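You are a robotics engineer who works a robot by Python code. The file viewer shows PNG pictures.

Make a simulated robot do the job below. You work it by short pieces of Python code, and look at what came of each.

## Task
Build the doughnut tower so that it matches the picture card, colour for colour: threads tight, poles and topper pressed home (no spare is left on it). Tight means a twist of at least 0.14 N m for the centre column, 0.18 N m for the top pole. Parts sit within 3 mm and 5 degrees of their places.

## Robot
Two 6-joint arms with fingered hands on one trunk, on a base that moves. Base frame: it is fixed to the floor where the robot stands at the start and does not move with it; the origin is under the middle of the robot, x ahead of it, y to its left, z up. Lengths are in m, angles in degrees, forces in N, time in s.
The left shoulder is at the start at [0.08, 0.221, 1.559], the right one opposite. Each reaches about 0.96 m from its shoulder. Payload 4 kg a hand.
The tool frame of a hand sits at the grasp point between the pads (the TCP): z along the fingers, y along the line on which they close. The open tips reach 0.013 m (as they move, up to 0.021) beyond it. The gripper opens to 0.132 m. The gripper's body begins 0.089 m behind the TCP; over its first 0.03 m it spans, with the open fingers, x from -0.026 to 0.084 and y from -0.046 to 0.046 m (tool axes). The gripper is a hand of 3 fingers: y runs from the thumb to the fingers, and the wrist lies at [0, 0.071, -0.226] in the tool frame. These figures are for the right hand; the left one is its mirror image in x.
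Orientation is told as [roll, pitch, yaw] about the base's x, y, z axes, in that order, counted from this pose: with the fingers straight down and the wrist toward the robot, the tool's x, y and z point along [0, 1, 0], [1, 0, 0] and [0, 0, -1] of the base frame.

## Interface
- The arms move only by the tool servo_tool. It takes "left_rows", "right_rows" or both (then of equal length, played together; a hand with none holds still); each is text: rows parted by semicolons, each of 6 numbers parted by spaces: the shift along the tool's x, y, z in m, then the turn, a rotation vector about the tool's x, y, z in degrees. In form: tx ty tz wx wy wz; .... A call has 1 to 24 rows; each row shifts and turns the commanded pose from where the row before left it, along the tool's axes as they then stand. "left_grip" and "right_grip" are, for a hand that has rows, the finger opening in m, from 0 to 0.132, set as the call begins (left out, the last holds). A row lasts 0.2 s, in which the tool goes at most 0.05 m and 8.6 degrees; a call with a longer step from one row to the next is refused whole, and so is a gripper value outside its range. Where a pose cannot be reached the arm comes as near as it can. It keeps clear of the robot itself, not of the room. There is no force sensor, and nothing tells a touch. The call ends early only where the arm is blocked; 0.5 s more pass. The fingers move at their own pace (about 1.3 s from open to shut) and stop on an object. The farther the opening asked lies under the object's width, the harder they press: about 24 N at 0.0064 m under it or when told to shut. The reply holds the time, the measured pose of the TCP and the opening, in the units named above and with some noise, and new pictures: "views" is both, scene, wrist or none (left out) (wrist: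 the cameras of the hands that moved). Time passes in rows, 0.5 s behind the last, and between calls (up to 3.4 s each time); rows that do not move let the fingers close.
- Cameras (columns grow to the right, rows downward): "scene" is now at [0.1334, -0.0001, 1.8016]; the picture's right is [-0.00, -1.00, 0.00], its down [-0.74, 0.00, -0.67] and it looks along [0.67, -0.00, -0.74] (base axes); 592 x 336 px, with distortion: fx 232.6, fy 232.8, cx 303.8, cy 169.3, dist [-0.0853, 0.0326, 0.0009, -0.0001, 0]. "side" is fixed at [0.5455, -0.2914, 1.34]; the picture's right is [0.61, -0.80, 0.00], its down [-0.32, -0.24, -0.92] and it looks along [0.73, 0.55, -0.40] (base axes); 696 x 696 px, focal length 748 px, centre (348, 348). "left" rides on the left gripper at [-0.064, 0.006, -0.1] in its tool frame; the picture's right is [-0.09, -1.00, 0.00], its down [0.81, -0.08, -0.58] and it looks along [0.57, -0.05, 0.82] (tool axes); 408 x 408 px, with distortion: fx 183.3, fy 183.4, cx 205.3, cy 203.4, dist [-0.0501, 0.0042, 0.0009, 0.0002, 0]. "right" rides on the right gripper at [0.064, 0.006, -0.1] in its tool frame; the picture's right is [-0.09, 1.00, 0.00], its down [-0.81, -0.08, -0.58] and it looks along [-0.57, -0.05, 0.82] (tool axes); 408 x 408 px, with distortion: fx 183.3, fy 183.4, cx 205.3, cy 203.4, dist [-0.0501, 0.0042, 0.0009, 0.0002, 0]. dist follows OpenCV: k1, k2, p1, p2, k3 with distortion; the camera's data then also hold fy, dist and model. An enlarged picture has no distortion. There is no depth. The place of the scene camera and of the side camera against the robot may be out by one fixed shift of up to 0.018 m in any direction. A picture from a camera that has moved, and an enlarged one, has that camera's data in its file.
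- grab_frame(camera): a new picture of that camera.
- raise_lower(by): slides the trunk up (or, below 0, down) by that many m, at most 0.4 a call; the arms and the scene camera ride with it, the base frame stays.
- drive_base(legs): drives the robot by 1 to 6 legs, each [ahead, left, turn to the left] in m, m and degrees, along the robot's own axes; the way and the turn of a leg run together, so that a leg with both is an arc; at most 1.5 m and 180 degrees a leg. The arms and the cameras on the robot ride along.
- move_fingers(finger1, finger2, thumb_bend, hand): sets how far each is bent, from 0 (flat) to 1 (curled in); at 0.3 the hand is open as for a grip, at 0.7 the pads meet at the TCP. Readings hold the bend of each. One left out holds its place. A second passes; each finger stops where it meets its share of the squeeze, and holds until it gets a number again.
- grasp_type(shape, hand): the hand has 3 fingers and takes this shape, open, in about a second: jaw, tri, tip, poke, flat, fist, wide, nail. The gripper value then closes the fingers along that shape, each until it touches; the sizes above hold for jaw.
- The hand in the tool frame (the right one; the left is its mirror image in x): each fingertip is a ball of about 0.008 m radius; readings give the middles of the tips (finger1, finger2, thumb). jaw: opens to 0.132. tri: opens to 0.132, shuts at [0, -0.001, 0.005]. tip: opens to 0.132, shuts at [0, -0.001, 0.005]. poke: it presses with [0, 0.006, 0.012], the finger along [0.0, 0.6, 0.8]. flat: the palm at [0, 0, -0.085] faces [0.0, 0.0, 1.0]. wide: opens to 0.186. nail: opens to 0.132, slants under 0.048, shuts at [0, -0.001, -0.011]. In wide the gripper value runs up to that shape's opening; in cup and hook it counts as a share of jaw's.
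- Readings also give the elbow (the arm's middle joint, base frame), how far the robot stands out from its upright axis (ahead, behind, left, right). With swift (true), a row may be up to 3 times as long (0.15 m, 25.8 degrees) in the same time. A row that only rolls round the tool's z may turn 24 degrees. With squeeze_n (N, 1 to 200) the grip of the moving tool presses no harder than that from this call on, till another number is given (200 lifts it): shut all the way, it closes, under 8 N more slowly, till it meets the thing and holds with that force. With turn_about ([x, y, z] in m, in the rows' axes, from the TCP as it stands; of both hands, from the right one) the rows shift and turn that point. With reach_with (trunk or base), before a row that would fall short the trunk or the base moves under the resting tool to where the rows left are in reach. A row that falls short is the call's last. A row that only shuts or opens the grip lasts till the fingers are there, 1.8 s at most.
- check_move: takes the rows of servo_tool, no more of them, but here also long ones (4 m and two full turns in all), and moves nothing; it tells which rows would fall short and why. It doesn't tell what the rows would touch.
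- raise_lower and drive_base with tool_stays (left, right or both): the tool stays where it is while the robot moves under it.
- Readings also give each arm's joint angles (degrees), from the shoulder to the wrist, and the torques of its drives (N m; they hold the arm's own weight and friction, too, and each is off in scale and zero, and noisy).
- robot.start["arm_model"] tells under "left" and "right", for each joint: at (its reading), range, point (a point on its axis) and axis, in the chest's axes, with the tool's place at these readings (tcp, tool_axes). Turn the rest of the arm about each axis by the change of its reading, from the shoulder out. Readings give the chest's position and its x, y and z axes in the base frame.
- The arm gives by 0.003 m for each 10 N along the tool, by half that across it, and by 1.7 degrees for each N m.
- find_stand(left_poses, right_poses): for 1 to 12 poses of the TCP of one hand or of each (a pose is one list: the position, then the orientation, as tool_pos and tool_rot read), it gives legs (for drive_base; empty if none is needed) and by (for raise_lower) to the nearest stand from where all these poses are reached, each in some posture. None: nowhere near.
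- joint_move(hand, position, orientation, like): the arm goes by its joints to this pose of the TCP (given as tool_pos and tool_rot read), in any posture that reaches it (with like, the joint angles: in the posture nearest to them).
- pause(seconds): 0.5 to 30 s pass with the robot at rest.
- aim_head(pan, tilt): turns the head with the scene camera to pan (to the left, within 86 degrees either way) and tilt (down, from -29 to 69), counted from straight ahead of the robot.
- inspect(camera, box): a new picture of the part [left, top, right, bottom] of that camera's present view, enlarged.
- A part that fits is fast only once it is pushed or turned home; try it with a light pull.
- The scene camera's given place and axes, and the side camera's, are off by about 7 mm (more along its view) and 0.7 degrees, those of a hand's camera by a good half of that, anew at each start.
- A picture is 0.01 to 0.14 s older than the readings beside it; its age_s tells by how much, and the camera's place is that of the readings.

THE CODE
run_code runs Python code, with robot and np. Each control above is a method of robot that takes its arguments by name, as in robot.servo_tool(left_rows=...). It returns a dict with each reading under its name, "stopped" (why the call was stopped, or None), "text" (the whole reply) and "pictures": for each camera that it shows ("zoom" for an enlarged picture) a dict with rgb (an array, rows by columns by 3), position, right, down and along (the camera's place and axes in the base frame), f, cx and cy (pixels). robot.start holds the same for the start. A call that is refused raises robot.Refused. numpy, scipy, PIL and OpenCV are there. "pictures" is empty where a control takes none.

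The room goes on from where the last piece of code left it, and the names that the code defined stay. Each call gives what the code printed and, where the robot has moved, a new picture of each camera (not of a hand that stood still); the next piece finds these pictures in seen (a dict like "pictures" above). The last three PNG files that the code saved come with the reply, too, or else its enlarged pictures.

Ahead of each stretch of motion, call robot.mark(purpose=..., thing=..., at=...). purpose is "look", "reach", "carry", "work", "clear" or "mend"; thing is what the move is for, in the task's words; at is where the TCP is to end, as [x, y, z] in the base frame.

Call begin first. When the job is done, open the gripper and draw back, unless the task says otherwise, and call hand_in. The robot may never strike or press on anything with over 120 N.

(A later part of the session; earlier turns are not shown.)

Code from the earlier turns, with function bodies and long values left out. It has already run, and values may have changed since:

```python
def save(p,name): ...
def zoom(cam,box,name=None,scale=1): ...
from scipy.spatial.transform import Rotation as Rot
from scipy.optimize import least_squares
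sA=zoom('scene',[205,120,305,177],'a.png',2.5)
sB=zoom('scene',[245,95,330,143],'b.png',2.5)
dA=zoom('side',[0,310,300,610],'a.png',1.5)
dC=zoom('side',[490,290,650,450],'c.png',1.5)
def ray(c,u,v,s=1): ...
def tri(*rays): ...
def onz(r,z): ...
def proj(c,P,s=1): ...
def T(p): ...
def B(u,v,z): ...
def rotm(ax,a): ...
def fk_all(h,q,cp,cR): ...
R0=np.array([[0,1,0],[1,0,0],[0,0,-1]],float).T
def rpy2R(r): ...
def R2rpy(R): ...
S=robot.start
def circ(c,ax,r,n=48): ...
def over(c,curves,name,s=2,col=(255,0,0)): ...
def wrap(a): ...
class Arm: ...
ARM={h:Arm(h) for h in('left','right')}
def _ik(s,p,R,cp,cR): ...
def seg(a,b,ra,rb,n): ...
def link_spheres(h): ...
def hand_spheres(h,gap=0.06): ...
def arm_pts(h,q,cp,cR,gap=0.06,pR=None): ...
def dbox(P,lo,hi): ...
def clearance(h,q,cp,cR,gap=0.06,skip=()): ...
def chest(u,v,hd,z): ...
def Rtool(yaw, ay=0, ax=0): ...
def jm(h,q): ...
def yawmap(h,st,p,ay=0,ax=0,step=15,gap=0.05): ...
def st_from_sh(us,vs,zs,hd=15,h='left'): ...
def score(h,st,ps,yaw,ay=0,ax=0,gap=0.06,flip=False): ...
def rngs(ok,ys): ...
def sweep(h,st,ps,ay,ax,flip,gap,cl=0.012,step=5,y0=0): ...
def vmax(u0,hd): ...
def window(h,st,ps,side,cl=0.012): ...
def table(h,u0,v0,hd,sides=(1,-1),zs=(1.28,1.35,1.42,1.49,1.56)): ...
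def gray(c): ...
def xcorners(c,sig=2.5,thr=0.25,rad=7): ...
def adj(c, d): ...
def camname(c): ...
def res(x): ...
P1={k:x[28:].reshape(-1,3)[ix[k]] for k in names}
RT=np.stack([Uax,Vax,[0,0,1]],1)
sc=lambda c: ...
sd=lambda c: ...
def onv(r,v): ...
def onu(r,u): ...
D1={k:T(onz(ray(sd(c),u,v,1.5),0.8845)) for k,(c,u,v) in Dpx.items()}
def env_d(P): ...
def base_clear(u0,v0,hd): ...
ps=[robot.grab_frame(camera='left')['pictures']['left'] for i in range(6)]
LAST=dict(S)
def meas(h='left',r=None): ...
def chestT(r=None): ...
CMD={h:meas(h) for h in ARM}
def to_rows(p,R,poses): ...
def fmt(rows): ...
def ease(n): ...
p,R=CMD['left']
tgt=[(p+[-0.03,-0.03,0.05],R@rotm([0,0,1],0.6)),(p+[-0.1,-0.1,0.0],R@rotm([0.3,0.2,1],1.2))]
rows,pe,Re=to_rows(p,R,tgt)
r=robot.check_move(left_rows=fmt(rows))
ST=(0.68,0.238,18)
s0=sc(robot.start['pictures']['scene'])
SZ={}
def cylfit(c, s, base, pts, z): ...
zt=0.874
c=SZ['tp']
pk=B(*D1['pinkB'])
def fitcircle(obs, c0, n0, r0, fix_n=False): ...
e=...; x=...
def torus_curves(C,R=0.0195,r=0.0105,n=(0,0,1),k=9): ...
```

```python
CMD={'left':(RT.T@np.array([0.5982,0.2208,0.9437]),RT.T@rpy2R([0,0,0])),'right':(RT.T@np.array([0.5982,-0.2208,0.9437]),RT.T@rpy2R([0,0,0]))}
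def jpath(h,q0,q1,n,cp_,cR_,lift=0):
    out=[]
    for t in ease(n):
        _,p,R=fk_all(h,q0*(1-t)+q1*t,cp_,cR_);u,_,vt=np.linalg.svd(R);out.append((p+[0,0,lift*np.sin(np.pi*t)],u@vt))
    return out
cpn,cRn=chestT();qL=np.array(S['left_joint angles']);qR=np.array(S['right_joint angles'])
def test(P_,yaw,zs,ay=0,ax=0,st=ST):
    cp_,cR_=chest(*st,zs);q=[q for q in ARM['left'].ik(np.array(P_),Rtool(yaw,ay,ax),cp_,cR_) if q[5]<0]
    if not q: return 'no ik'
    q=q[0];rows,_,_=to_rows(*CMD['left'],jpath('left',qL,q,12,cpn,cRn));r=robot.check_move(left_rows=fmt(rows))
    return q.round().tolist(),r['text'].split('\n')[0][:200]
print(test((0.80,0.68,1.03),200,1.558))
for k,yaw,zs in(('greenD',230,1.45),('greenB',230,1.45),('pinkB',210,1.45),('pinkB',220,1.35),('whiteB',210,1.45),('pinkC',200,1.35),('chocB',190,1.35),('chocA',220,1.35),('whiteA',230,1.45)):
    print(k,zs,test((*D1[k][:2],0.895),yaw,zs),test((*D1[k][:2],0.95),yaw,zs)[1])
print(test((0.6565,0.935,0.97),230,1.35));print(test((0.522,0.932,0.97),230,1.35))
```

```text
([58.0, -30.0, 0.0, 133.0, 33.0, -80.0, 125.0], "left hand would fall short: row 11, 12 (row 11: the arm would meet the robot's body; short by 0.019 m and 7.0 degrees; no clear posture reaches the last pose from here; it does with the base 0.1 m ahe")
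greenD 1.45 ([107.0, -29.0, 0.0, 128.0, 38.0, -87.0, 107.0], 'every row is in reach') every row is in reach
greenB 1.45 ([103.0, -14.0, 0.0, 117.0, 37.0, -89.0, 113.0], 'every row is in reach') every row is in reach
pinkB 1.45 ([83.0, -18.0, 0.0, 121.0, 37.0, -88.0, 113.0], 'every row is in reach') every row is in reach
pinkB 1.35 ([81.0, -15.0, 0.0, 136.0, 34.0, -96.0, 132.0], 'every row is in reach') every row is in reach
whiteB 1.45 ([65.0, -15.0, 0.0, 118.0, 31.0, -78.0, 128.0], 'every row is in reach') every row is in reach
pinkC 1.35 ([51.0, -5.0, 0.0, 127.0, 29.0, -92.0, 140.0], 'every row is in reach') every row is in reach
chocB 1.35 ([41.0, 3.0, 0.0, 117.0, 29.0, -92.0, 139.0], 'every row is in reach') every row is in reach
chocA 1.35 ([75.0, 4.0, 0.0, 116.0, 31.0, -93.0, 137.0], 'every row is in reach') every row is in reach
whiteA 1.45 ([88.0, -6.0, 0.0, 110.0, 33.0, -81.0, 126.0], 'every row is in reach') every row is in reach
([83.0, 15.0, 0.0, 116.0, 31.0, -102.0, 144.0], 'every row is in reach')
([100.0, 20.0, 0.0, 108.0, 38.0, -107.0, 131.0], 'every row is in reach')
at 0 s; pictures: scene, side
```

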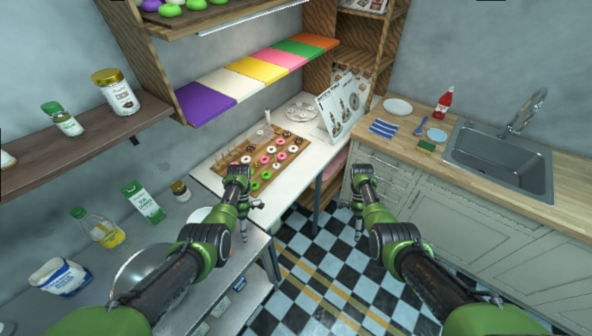

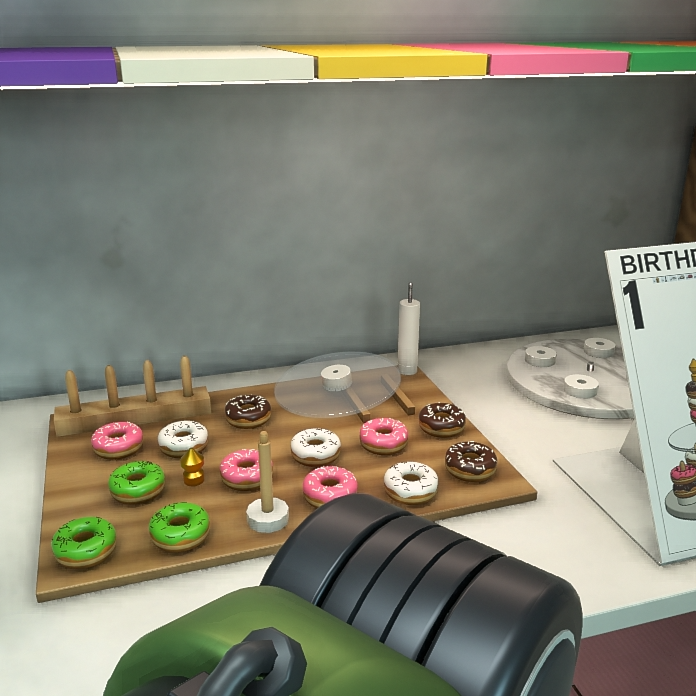

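```python
LOG=[]
def upd(r):
    global LAST
    if 'left_tool_pos' in r: LAST=dict(r);LOG.append({k:v for k,v in r.items() if k not in('pictures','text')})
    return r
def status(h='left'):
    p,R=meas(h);cp_,cR_=chestT();pc,Rc=CMD[h]
    print('t %.1f'%LAST['t'],h,'p',p,'err mm',((p-pc)*1000).round(1),'rot',Rot.from_matrix(R@Rc.T).as_rotvec(degrees=True).round(2),'gap',LAST[h+'_finger_gap'],'q',LAST[h+'_joint angles'],'chest z',round(cp_[2],3),'stopped',LAST['stopped'])
def mark(purpose,thing,p): robot.mark(purpose=purpose,thing=thing,at=[float(x) for x in (RT@np.asarray(p)).round(4)])
ST=(0.68,0.238,19)
cp_,cR_=chest(*ST,1.558)
qT=[q for q in ARM['left'].ik(np.array([0.87,0.67,1.03]),Rtool(190),cp_,cR_) if q[5]<0][0];print(qT)
pl=jpath('left',qL,qT,20,cpn,cRn,0.02);pr=jpath('right',qR+[0,0,0,0,0,2,0],np.array([0,-15,0,75,0,-100,0.]),20,cpn,cRn)
rl,pL,RL=to_rows(*CMD['left'],pl);rr,pR_,RR=to_rows(*CMD['right'],pr)
print(np.array([p for p,_ in pl])[::2]);print(np.array([p for p,_ in pr])[::4])
print(max(np.linalg.norm(r[3:]) for r in rl),max(np.linalg.norm(r[:3]) for r in rl),max(np.linalg.norm(r[:3]) for r in rr))
print(robot.check_move(left_rows=fmt(rl),right_rows=fmt(rr))['text'])
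```

```text
[ 38.8115 -24.8081   0.     129.9511  29.1784 -77.6783 132.9925]
[[0.3497 0.5343 0.9421]
 [0.3401 0.5472 0.9375]
 [0.3168 0.5707 0.9311]
 [0.27   0.5979 0.9282]
 [0.1999 0.608  0.9343]
 [0.1278 0.5864 0.9491]
 [0.0797 0.5441 0.9704]
 [0.0595 0.5052 0.9944]
 [0.0545 0.4812 1.014 ]
 [0.0539 0.47   1.025 ]]
[[ 0.6168  0.1768  0.9382]
 [ 0.5887  0.1563  0.9025]
 [ 0.5065  0.0962  0.8269]
 [ 0.3963  0.0157  0.7714]
 [ 0.3292 -0.0333  0.7575]]
16.064111335520554 0.03888685896289388 0.03895678888204211
every row is in reach
left fingertips at the last pose, as now bent (base frame): [[0.248, 0.369, 1.024], [0.244, 0.345, 1.024], [0.393, 0.333, 1.024]]
right fingertips at the last pose, as now bent (base frame): [[0.301, -0.209, 0.752], [0.301, -0.233, 0.752], [0.152, -0.221, 0.753]]
at 0 s; pictures: scene, side
```

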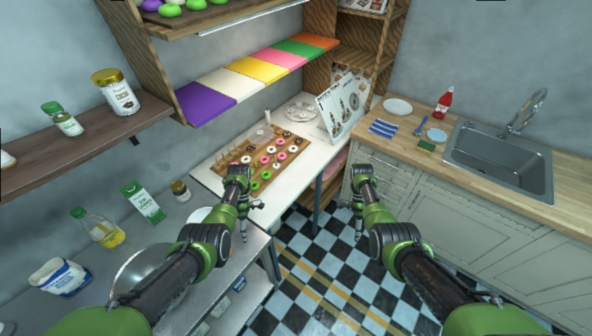

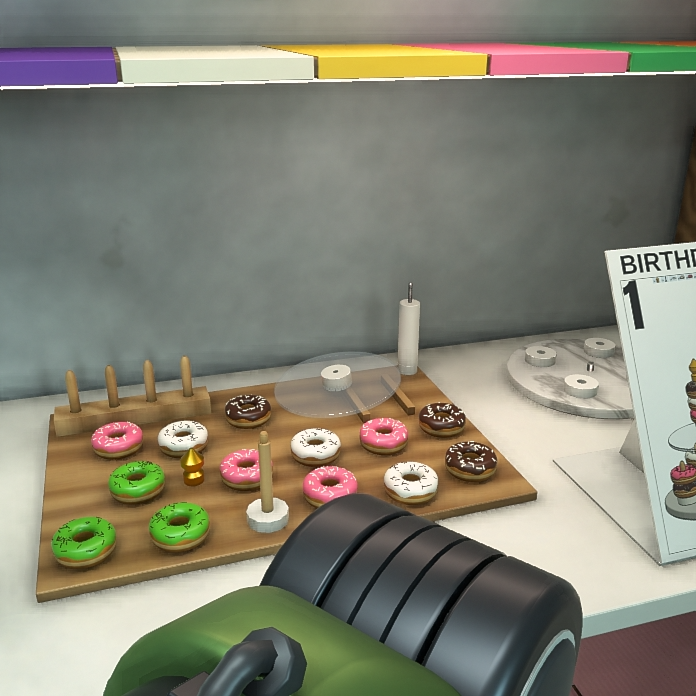

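```python
from scipy.interpolate import PchipInterpolator
from scipy.spatial.transform import Slerp
def timed(f,vmax=0.04,wmax=8.0,acc=0.34,N=400,nmin=1):
    # f(s)->(p,R), s in 0..1 ; returns poses, one per row, with soft start and stop
    ss=np.linspace(0,1,N+1);PR=[f(s) for s in ss]
    P_=np.array([p for p,_ in PR]);Q=Rot.from_matrix(np.array([R for _,R in PR]))
    dl=np.maximum(np.linalg.norm(np.diff(P_,axis=0),axis=1)/vmax,np.degrees((Q[:-1].inv()*Q[1:]).magnitude())/wmax)+1e-9
    L=np.r_[0,np.cumsum(dl)];n=nmin
    while True:
        k=np.arange(n);v=np.minimum(1,np.minimum((k+1)*acc,(n-k)*acc))
        if v.sum()>=L[-1]: break
        n+=1
    return [f(s) for s in np.interp(np.cumsum(v)/v.sum()*L[-1],L,ss)]
def spline(wps,start=None):
    # wps: rows (u,v,z,yaw,ay,ax)
    W=np.array(wps,float);d=np.maximum(np.linalg.norm(np.diff(W[:,:3],axis=0),axis=1),np.abs(np.diff(W[:,3:],axis=0)).max(1)*0.004)
    d=np.sqrt(d)+1e-6;t=np.r_[0,np.cumsum(d)]/d.sum();I=PchipInterpolator(t,W)
    def f(s):
        w=I(s);return w[:3],Rtool(*w[3:])
    return f
def ypr(R,near=180):
    e=Rot.from_matrix(R0.T@R).as_euler('ZYX',degrees=True);y=-e[0];return np.array([near+wrap(y-near),e[1],e[2]])
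def verify(poses,h='left',gap=0.06,ch=None,flip=False,verbose=False):
    cp_,cR_=ch or chestT();best=(9,None,None);jmin=999;qs=[]
    for i,(p,R) in enumerate(poses):
        q=[q for q in ARM[h].ik(p,R,cp_,cR_) if (q[5]>0)==flip]
        if not q: return 'no ik at row %d'%(i+1)
        q=q[0];qs.append(q);c=clearance(h,q,cp_,cR_,gap);jmin=min(jmin,jm(h,q))
        if verbose: print(i+1,p,q.round(),round(c[0],3),c[1])
        if c[0]<best[0]: best=(round(float(c[0]),4),c[1],i+1)
    return best,round(float(jmin),1),'maxdq',round(float(np.abs(np.diff(qs,axis=0)).max()),1) if len(qs)>1 else 0
pe,Re=pl[-1];print(ypr(Re),ypr(CMD['left'][1],0),ypr(Rtool(200,-20,7)))
p0=CMD['left'][0];ye=ypr(Re)[0]
pl=timed(spline([[*p0,36.15,0,0],[0.29,0.50,0.985,85,0,8],[0.17,0.47,1.02,150,0,5],[*pe[:2],1.03,ye,0,0]]),wmax=8.4,acc=0.4)
print(len(pl),verify(pl,verbose=True))
pr=jpath('right',qR+[0,0,0,0,0,2,0],np.array([0,-15,0,75,0,-100,0.]),len(pl),cpn,cRn)
rl,pL,RL=to_rows(*CMD['left'],pl);rr,pR_,RR=to_rows(*CMD['right'],pr)
print(robot.check_move(left_rows=fmt(rl),right_rows=fmt(rr))['text'])
```

```text
[207.1427   0.1498  -0.1358] [36.15  0.    0.  ] [200. -20.   7.]
1 [0.3497 0.5289 0.9468] [   0.   39.    0.   37.    2. -117.    3.] 0.109 fing-table
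2 [0.343  0.5245 0.9529] [   1.   38.    0.   40.    6. -120.    9.] 0.114 fing-table
3 [0.3338 0.5191 0.9602] [   3.   36.    0.   45.   12. -123.   17.] 0.12 fing-table
4 [0.3237 0.514  0.967 ] [   4.   33.    0.   50.   18. -126.   26.] 0.126 fing-table
5 [0.3129 0.5091 0.9735] [   6.   30.    0.   56.   25. -127.   34.] 0.132 fing-table
6 [0.3015 0.5044 0.9795] [   8.   26.    0.   62.   31. -127.   43.] 0.137 fing-table
7 [0.2897 0.4999 0.9851] [  10.   23.    0.   69.   36. -127.   52.] 0.143 fing-table
8 [0.277  0.4953 0.9905] [  12.   19.    0.   76.   40. -125.   60.] 0.148 fing-table
9 [0.2633 0.4906 0.9958] [  13.   15.    0.   82.   44. -123.   68.] 0.154 fing-table
10 [0.2488 0.486  1.0009] [  15.   11.    0.   89.   46. -120.   74.] 0.159 fing-table
11 [0.2337 0.4816 1.0056] [  17.    7.    0.   94.   47. -117.   80.] 0.164 fing-table
12 [0.2182 0.4776 1.01  ] [  19.    3.    0.  100.   48. -113.   86.] 0.169 fing-table
13 [0.2025 0.4742 1.014 ] [  21.   -0.    0.  105.   48. -110.   91.] 0.173 fing-table
14 [0.1867 0.4716 1.0173] [  23.   -4.    0.  109.   47. -106.   96.] 0.177 fing-table
15 [0.171  0.4701 1.0199] [  25.   -7.    0.  113.   46. -102.  100.] 0.18 fing-table
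16 [0.1554 0.4693 1.0219] [ 27. -10.   0. 116.  45. -99. 104.] 0.182 fing-table
17 [0.1396 0.4686 1.0239] [ 29. -13.   0. 119.  43. -95. 109.] 0.184 fing-table
18 [0.1235 0.468  1.0258] [ 31. -16.   0. 122.  41. -91. 113.] 0.187 fing-table
19 [0.1073 0.4675 1.0274] [ 33. -18.   0. 125.  39. -88. 118.] 0.189 fing-table
20 [0.0908 0.4672 1.0287] [ 35. -21.   0. 127.  36. -84. 122.] 0.191 fing-table
21 [0.0742 0.4669 1.0296] [ 36. -23.   0. 129.  33. -81. 127.] 0.193 fing-table
22 [0.0607 0.4668 1.03  ] [ 38. -24.   0. 130.  31. -79. 131.] 0.193 fing-table
23 [0.0539 0.4668 1.03  ] [ 39. -25.   0. 130.  29. -78. 133.] 0.193 fing-table
23 ((0.1093, 'fing-table', 1), -12.3, 'maxdq', 8.9)
left hand would fall short: row 1, 2, 3, 4, 5, 6, 7, 8, 9, 10, 11, 12 (row 1: joint 5 at its end (1 is at the shoulder); short by 0.004 m and 2.0 degrees; another posture of the arm reaches the last pose; with reach_with the robot looks for a place from which the rows are in reach)
left fingertips at the last pose, as now bent (base frame): [[0.248, 0.369, 1.025], [0.244, 0.345, 1.025], [0.393, 0.334, 1.026]]
right fingertips at the last pose, as now bent (base frame): [[0.301, -0.209, 0.752], [0.301, -0.233, 0.752], [0.152, -0.221, 0.753]]
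at 0 s; pictures: scene, side
```

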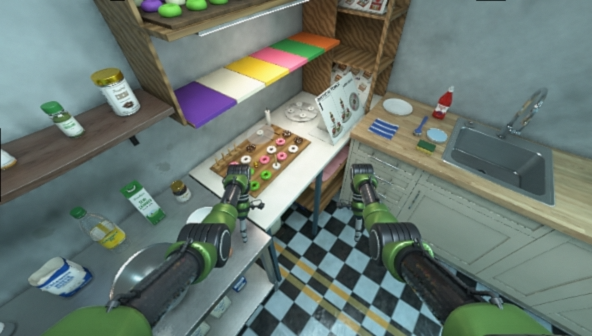

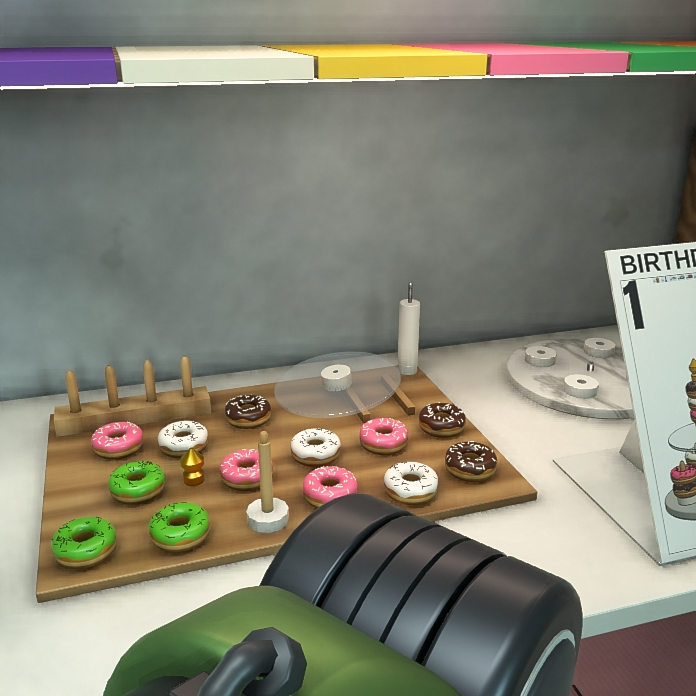

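```python
pl=timed(spline([[*p0,36.15,0,0],[0.31,0.51,0.975,75,-7,-11],[0.19,0.475,1.015,145,-10,-4],[*pe[:2],1.03,ye,0,0]]),wmax=8.4,acc=0.4)
print(len(pl),verify(pl[1:]))
pr=jpath('right',qR+[0,0,0,0,0,2,0],np.array([0,-15,0,75,0,-100,0.]),len(pl),cpn,cRn)
rl,pL,RL=to_rows(*CMD['left'],pl);rr,pR_,RR=to_rows(*CMD['right'],pr)
txt=robot.check_move(left_rows=fmt(rl),right_rows=fmt(rr))['text'];print(txt)
if txt.startswith('every') and len(pl)<=24:
    mark('reach','poles',pL)
    upd(robot.servo_tool(left_rows=fmt(rl),right_rows=fmt(rr),left_grip=0.04));CMD['left']=(pL,RL);CMD['right']=(pR_,RR)
    print(LAST['text']);status();status('right')
```

```text
23 ((0.1118, 'fing-table', 1), -4.8, 'maxdq', 9.9)
left hand would fall short: row 1, 2, 3, 4, 5, 6, 7, 8, 9, 10, 11, 12 (row 1: joint 5 at its end (1 is at the shoulder); short by 0.004 m and 2.0 degrees; another posture of the arm reaches the last pose; with reach_with the robot looks for a place from which the rows are in reach)
left fingertips at the last pose, as now bent (base frame): [[0.248, 0.368, 1.025], [0.244, 0.345, 1.025], [0.393, 0.333, 1.026]]
right fingertips at the last pose, as now bent (base frame): [[0.301, -0.209, 0.752], [0.301, -0.233, 0.752], [0.152, -0.221, 0.753]]
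at 0 s; pictures: scene, side
```

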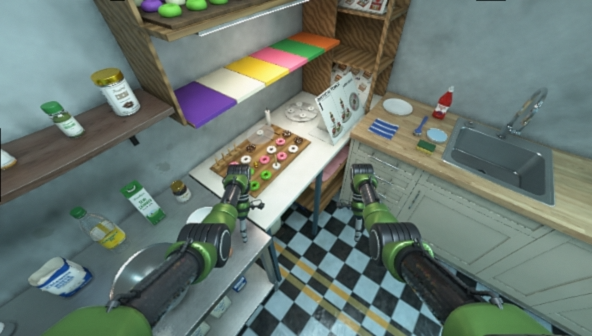

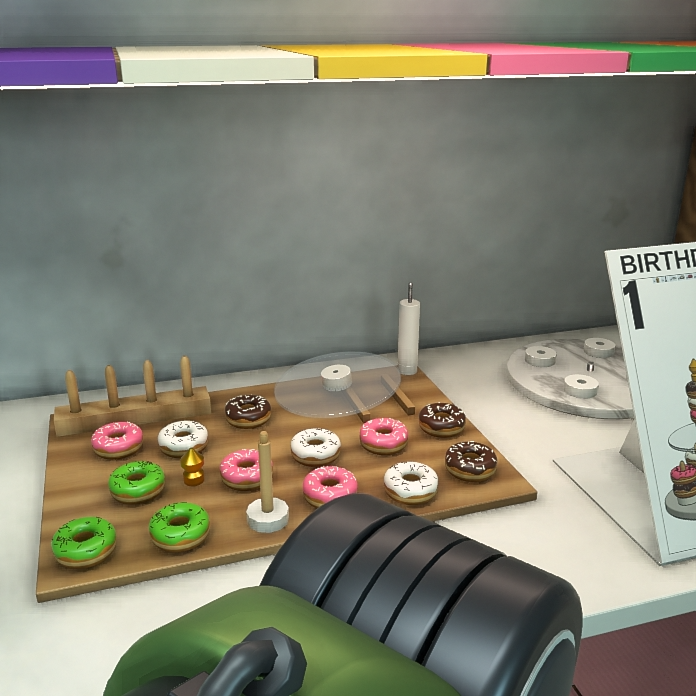

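```python
f0=spline([[*p0,36.15,0,0],[0.31,0.51,0.975,75,0,0],[0.19,0.475,1.015,145,0,0],[*pe[:2],1.03,ye,0,0]])
bump=PchipInterpolator([0,0.12,0.35,0.7,1],[0,14,20,10,0])
def f1(s):
    p,R=f0(s);a=np.radians(36+38*s);return p,rotm([np.sin(a),-np.cos(a),0],np.radians(bump(s)))@R
pl=timed(f1,wmax=8.5,acc=0.5)
print(len(pl),verify(pl))
pr=jpath('right',qR+[0,0,0,0,0,2,0],np.array([0,-15,0,75,0,-100,0.]),len(pl),cpn,cRn)
rl,pL,RL=to_rows(*CMD['left'],pl);rr,pR_,RR=to_rows(*CMD['right'],pr)
txt=robot.check_move(left_rows=fmt(rl[:24]),right_rows=fmt(rr[:24]))['text'];print(txt)
if txt.startswith('every') and len(pl)<=24:
    mark('reach','poles',pL)
    upd(robot.servo_tool(left_rows=fmt(rl),right_rows=fmt(rr),left_grip=0.04));CMD['left']=(pL,RL);CMD['right']=(pR_,RR)
    print(LAST['text']);status();status('right')
```

```text
22 ((0.1071, 'fing-table', 1), -2.6, 'maxdq', 14.3)
left hand would fall short: row 1, 2, 3, 4, 5, 6, 7, 8, 9, 10, 11, 12 (row 1: joint 5 at its end (1 is at the shoulder); short by 0.004 m and 3.0 degrees; another posture of the arm reaches the last pose; with reach_with the robot looks for a place from which the rows are in reach)
left fingertips at the last pose, as now bent (base frame): [[0.248, 0.368, 1.025], [0.244, 0.345, 1.025], [0.393, 0.333, 1.026]]
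right fingertips at the last pose, as now bent (base frame): [[0.301, -0.209, 0.752], [0.301, -0.233, 0.752], [0.152, -0.221, 0.753]]
at 0 s; pictures: scene, side
```

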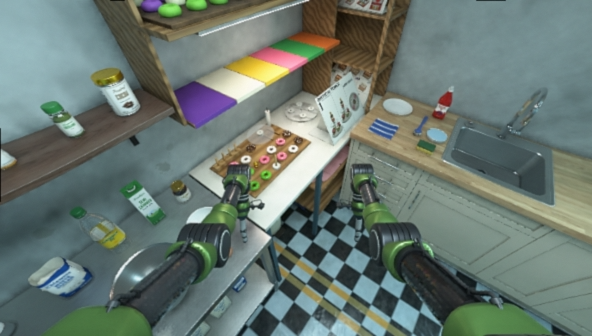

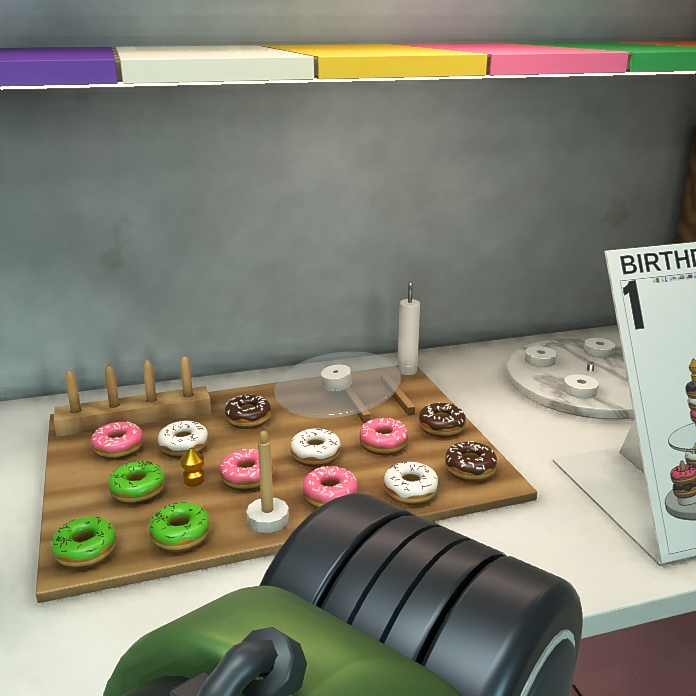

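```python
def jspline(h,Q,ch):
    Q=np.array(Q,float);d=np.abs(np.diff(Q,axis=0)).max(1);t=np.r_[0,np.cumsum(d)]/d.sum();I=PchipInterpolator(t,Q)
    def f(s):
        _,p,R=fk_all(h,I(s),*ch);u,_,vt=np.linalg.svd(R);return p,u@vt
    return f
q0=[q for q in ARM['left'].ik(*CMD['left'],cpn,cRn) if q[5]<0][0];print(q0)
pl=timed(jspline('left',[q0,[-1,32,0,57,8,-110,22],[10,4,0,103,36,-98,85],qT],(cpn,cRn)),wmax=8.5,acc=0.5)
print(len(pl),verify(pl));print(np.array([np.r_[p,ypr(R,120)] for p,R in pl])[::2])
pr=jpath('right',qR+[0,0,0,0,0,2,0],np.array([0,-15,0,75,0,-100,0.]),len(pl),cpn,cRn)
rl,pL,RL=to_rows(*CMD['left'],pl);rr,pR_,RR=to_rows(*CMD['right'],pr)
txt=robot.check_move(left_rows=fmt(rl[:24]),right_rows=fmt(rr[:24]))['text'];print(txt)
```

```text
[   0.0327   39.2562    0.       36.2629   -0.0202 -115.5266   -0.0344]
23 ((0.1094, 'fing-table', 1), 0.3, 'maxdq', 7.3)
[[  0.364    0.5365   0.9484  38.6973   0.8616  -3.1241]
 [  0.3969   0.5533   0.9718  50.748    1.2189 -14.4509]
 [  0.4046   0.5562   0.9913  65.0259  -2.9542 -20.977 ]
 [  0.3926   0.5481   1.0058  80.0797  -9.4769 -20.8083]
 [  0.3653   0.5348   1.0161  96.0655 -14.1832 -15.86  ]
 [  0.3255   0.5206   1.0225 112.8825 -15.1103  -9.5614]
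 [  0.2766   0.5094   1.0247 129.6398 -12.8837  -5.6394]
 [  0.2254   0.5034   1.0247 146.1211 -10.0296  -3.3603]
 [  0.1758   0.4977   1.0247 162.4592  -7.0903  -1.5661]
 [  0.1289   0.4894   1.0253 178.7017  -4.1637  -0.4262]
 [  0.085    0.4778   1.0268 194.9313  -1.4944  -0.0018]
 [  0.0539   0.4668   1.0285 207.1427   0.1498  -0.1358]]
every row is in reach
left fingertips at the last pose, as now bent (base frame): [[0.248, 0.369, 1.024], [0.244, 0.345, 1.024], [0.393, 0.334, 1.024]]
right fingertips at the last pose, as now bent (base frame): [[0.301, -0.209, 0.752], [0.301, -0.233, 0.752], [0.152, -0.221, 0.753]]
at 0 s; pictures: scene, side
```

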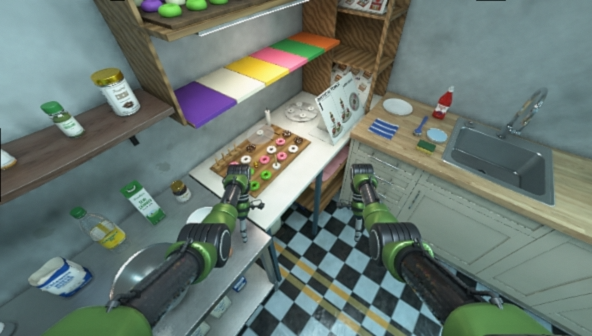

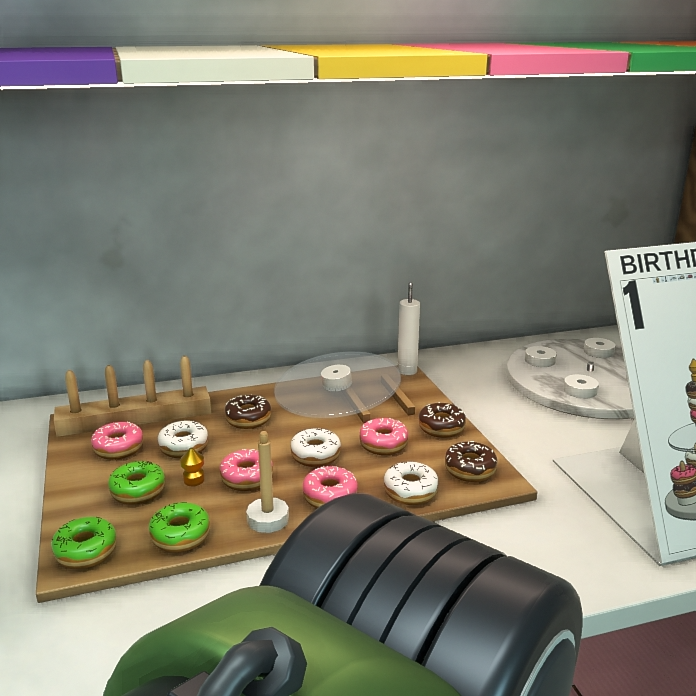

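```python
mark('reach','poles',pL)
upd(robot.servo_tool(left_rows=fmt(rl),right_rows=fmt(rr),left_grip=0.04));CMD['left']=(pL,RL);CMD['right']=(pR_,RR)
print(LAST['text']);status();status('right')
```

```text
t: 5.2
left_tool_pos: [0.3187, 0.3454, 1.0278]
left_tool_rot: [0.2, 0.0, 171.0]
left_finger_gap: 0.0398
left_shape: jaw
left_bend: [0.58, 0.58, 0.58]
left_fingertips: [[-0.0118, 0.0289, 0.0051], [0.0118, 0.0275, 0.005], [-0.0003, -0.0287, 0.0043]]
left_joint angles: [39.1, -24.9, 0.0, 129.8, 29.6, -77.5, 132.5]
left_joint torques: [0.61, 1.6, 0.6, 8.48, 0.27, 0.31, -0.22]
left_elbow: [-0.0184, 0.1423, 1.2043]
right_tool_pos: [0.2266, -0.2208, 0.7567]
right_tool_rot: [-0.1, 0.2, 0.0]
right_finger_gap: 0.132
right_shape: jaw
right_bend: [0.3, 0.3, 0.3]
right_fingertips: [[0.0117, 0.0745, 0.0051], [-0.0119, 0.0735, 0.0052], [0.0002, -0.0747, 0.0042]]
right_joint angles: [-0.1, -14.9, 0.0, 74.9, 0.0, -100.1, 0.1]
right_joint torques: [1.0, 4.52, 1.87, 5.57, 0.17, -0.74, 0.0]
right_elbow: [0.0209, -0.2224, 1.1871]
left joints allow a turn about the tool's z of: [50.0, 0.0]
right joints allow a turn about the tool's z of: [110.0, -160.0]
trunk travel left (down, up): [-0.811, 0.029]
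robot x, y, heading: [-0.0013, 0.0029, 0.1]
stands out: [0.388, 0.29, 0.436, 0.292]
chest position: [0.002, 0.001, 1.5584]
chest axes: [[1.0, 0.0, -0.0007], [0.0, 1.0, -0.0001], [0.0007, 0.0001, 1.0]]
head pan, tilt: [0.0, 47.5]
t 5.2 left p [0.0536 0.4669 1.0278] err mm [-0.3  0.1 -0.7] rot [ 0.02 -0.14  0.01] gap 0.0398 q [39.1, -24.9, 0.0, 129.8, 29.6, -77.5, 132.5] chest z 1.558 stopped None
t 5.2 right p [ 0.3132 -0.0446  0.7567] err mm [-0.2  0.2  0.4] rot [-0.2   0.11  0.  ] gap 0.132 q [-0.1, -14.9, 0.0, 74.9, 0.0, -100.1, 0.1] chest z 1.558 stopped None
at 5 s; pictures: scene, right, left, side
```

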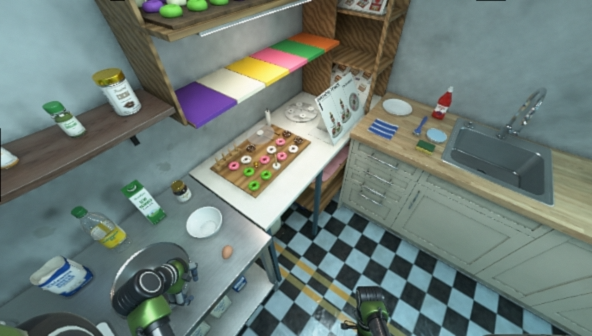

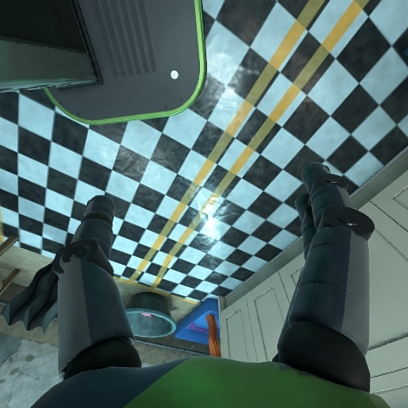

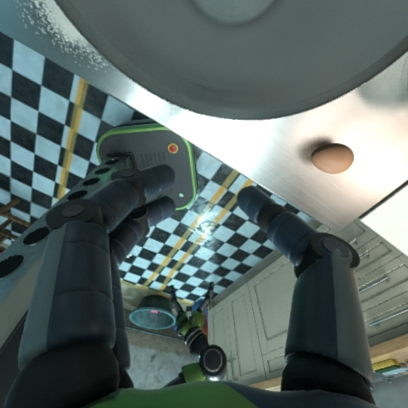

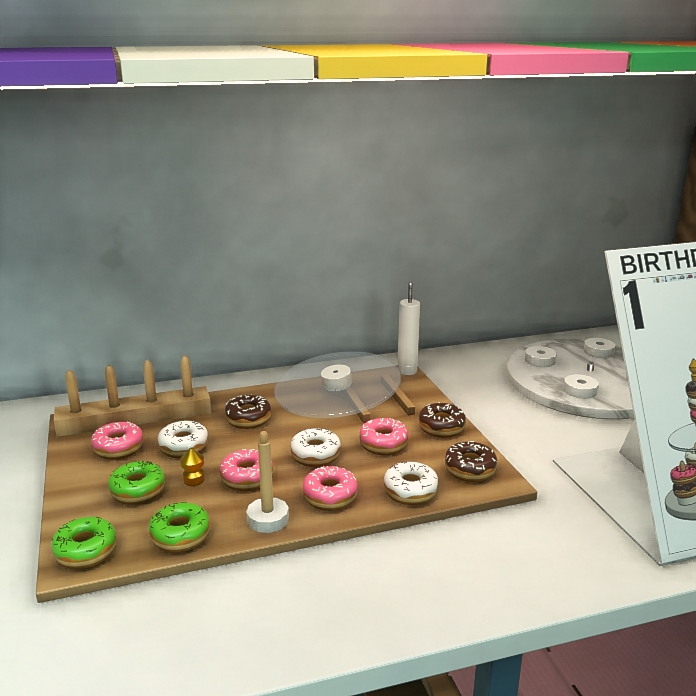

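```python
def robotT():
    cp_,cR_=chestT();hd=np.degrees(np.arctan2(cR_[1,0],cR_[0,0]));x,y,h=LAST['robot x, y, heading']
    return T([x,y,0])[:2],h+36.15,cp_,hd
def leg_to(p0,h0,p1,h1):
    dth=np.radians(h1-h0);d=rotm([0,0,1],-np.radians(h0))[:2,:2]@(np.array(p1)-p0)
    if abs(dth)>1e-6: d=rotm([0,0,1],-dth/2)[:2,:2]@d*(dth/2)/np.sin(dth/2)
    return [float(round(d[0],4)),float(round(d[1],4)),float(round(h1-h0,2))]
def sim_leg(p,h,leg,n=30):
    o=[];p=np.array(p,float)
    for i in range(n):
        p=p+rotm([0,0,1],np.radians(h+leg[2]/n/2))[:2,:2]@np.array(leg[:2])/n;h+=leg[2]/n;o.append((p[0],p[1],h))
    return o
l1=leg_to(np.zeros(2),36.15,(0.47,0.095),19);print(l1,min(base_clear(*s) for s in sim_leg((0,0),36.15,l1)))
l2=leg_to(np.array([0.47,0.095]),19,ST[:2],19);print(l2,min(base_clear(*s) for s in sim_leg((0.47,0.095),19,l2)))
mark('reach','poles',[0.66,0.527,1.03])
upd(robot.drive_base(legs=[l1]));print(robotT());print(meas()[0],LAST['stopped'])
```

```text
[0.4623, -0.1339, -17.15] 0.06936087516242606
[0.2451, 0.0668, 0.0] 0.02749870272974167
(array([0.4691, 0.0913]), 18.349999999999998, array([0.4732, 0.0949, 1.5591]), np.float64(18.48151837476111))
[0.6651 0.5233 1.0276] None
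at 9 s; pictures: scene, right, left, side
```

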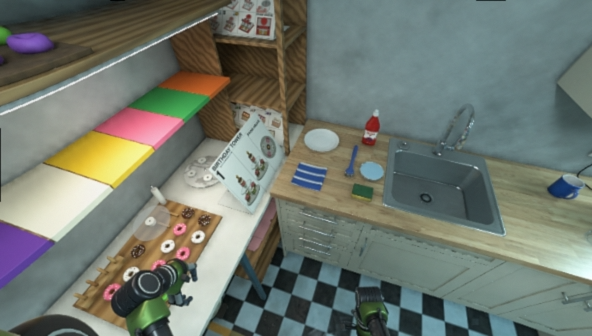

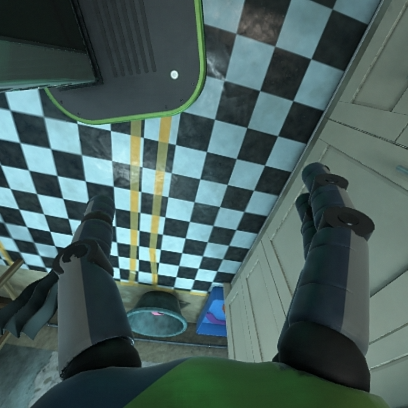

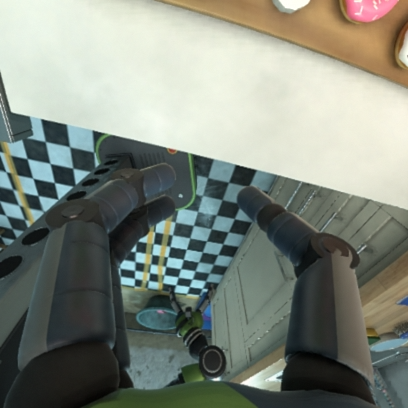

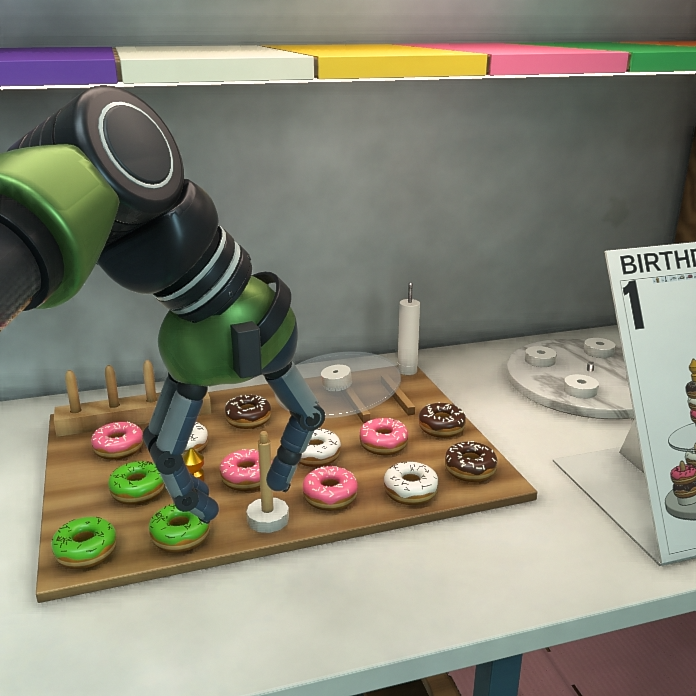

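```python
print(LAST['text'])
hz=sd(zoom('side',[130,330,340,540]));hz2=sd(zoom('side',[0,70,400,540]))
def model_curves(c,h='left',gap=None):
    cp_,cR_=chestT();o=arm_pts(h,np.array(LAST[h+'_joint angles']),cp_,cR_,gap or LAST[h+'_finger_gap']);cs=[]
    for k,s in o.items():
        for p in s: P=RT@p[:3];cs.append(circ(P,P-c['position'],p[3],24)) if (P-c['position'])@c['along']>0.1 else None
    return cs
def tipsW(h='left'):
    p,R=meas(h);return p+np.array(LAST[h+'_fingertips'])@R.T
over(hz,[circ(RT@p,RT@p-hz['position'],0.008) for p in tipsW()],'a.png',1.7)
over(hz2,model_curves(hz2),'b.png',1.7)
V2={'scene':seen['scene'],'left':seen['left']}
l2z=zoom('left',[200,0,408,208]);V2['l2z']=l2z
s2=zoom('scene',[130,140,270,250],'c.png',2.5);V2['s2']=s2
```

```text
t: 8.7
left_tool_pos: [0.8457, 0.0302, 1.0276]
left_tool_rot: [0.1, 0.0, 153.2]
left_finger_gap: 0.0398
left_shape: jaw
left_bend: [0.58, 0.58, 0.58]
left_fingertips: [[-0.0118, 0.0289, 0.0051], [0.0118, 0.0275, 0.005], [-0.0003, -0.0287, 0.0043]]
left_joint angles: [39.0, -25.0, 0.0, 129.8, 29.5, -77.4, 132.5]
left_joint torques: [0.06, 1.41, 0.21, 8.09, 0.2, 0.23, -0.11]
left_elbow: [0.4641, -0.0605, 1.2036]
right_tool_pos: [0.5872, -0.4819, 0.7558]
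right_tool_rot: [-0.1, 0.1, -17.8]
right_finger_gap: 0.132
right_shape: jaw
right_bend: [0.3, 0.3, 0.3]
right_fingertips: [[0.0117, 0.0745, 0.0051], [-0.0119, 0.0735, 0.0052], [0.0002, -0.0747, 0.0042]]
right_joint angles: [-0.1, -14.9, 0.0, 74.9, 0.0, -100.1, 0.1]
right_joint torques: [1.76, 3.66, 1.85, 4.57, 0.04, -0.75, -0.08]
right_elbow: [0.3854, -0.4197, 1.1843]
trunk travel left (down, up): [-0.811, 0.029]
robot x, y, heading: [0.4326, -0.203, -17.8]
stands out: [0.389, 0.29, 0.436, 0.293]
chest position: [0.4381, -0.2025, 1.5591]
chest axes: [[0.9528, -0.3035, -0.0014], [0.3035, 0.9528, 0.0002], [0.0013, -0.0006, 1.0]]
head pan, tilt: [0.0, 47.5]
at 9 s; pictures: a.png, b.png, c.png
```

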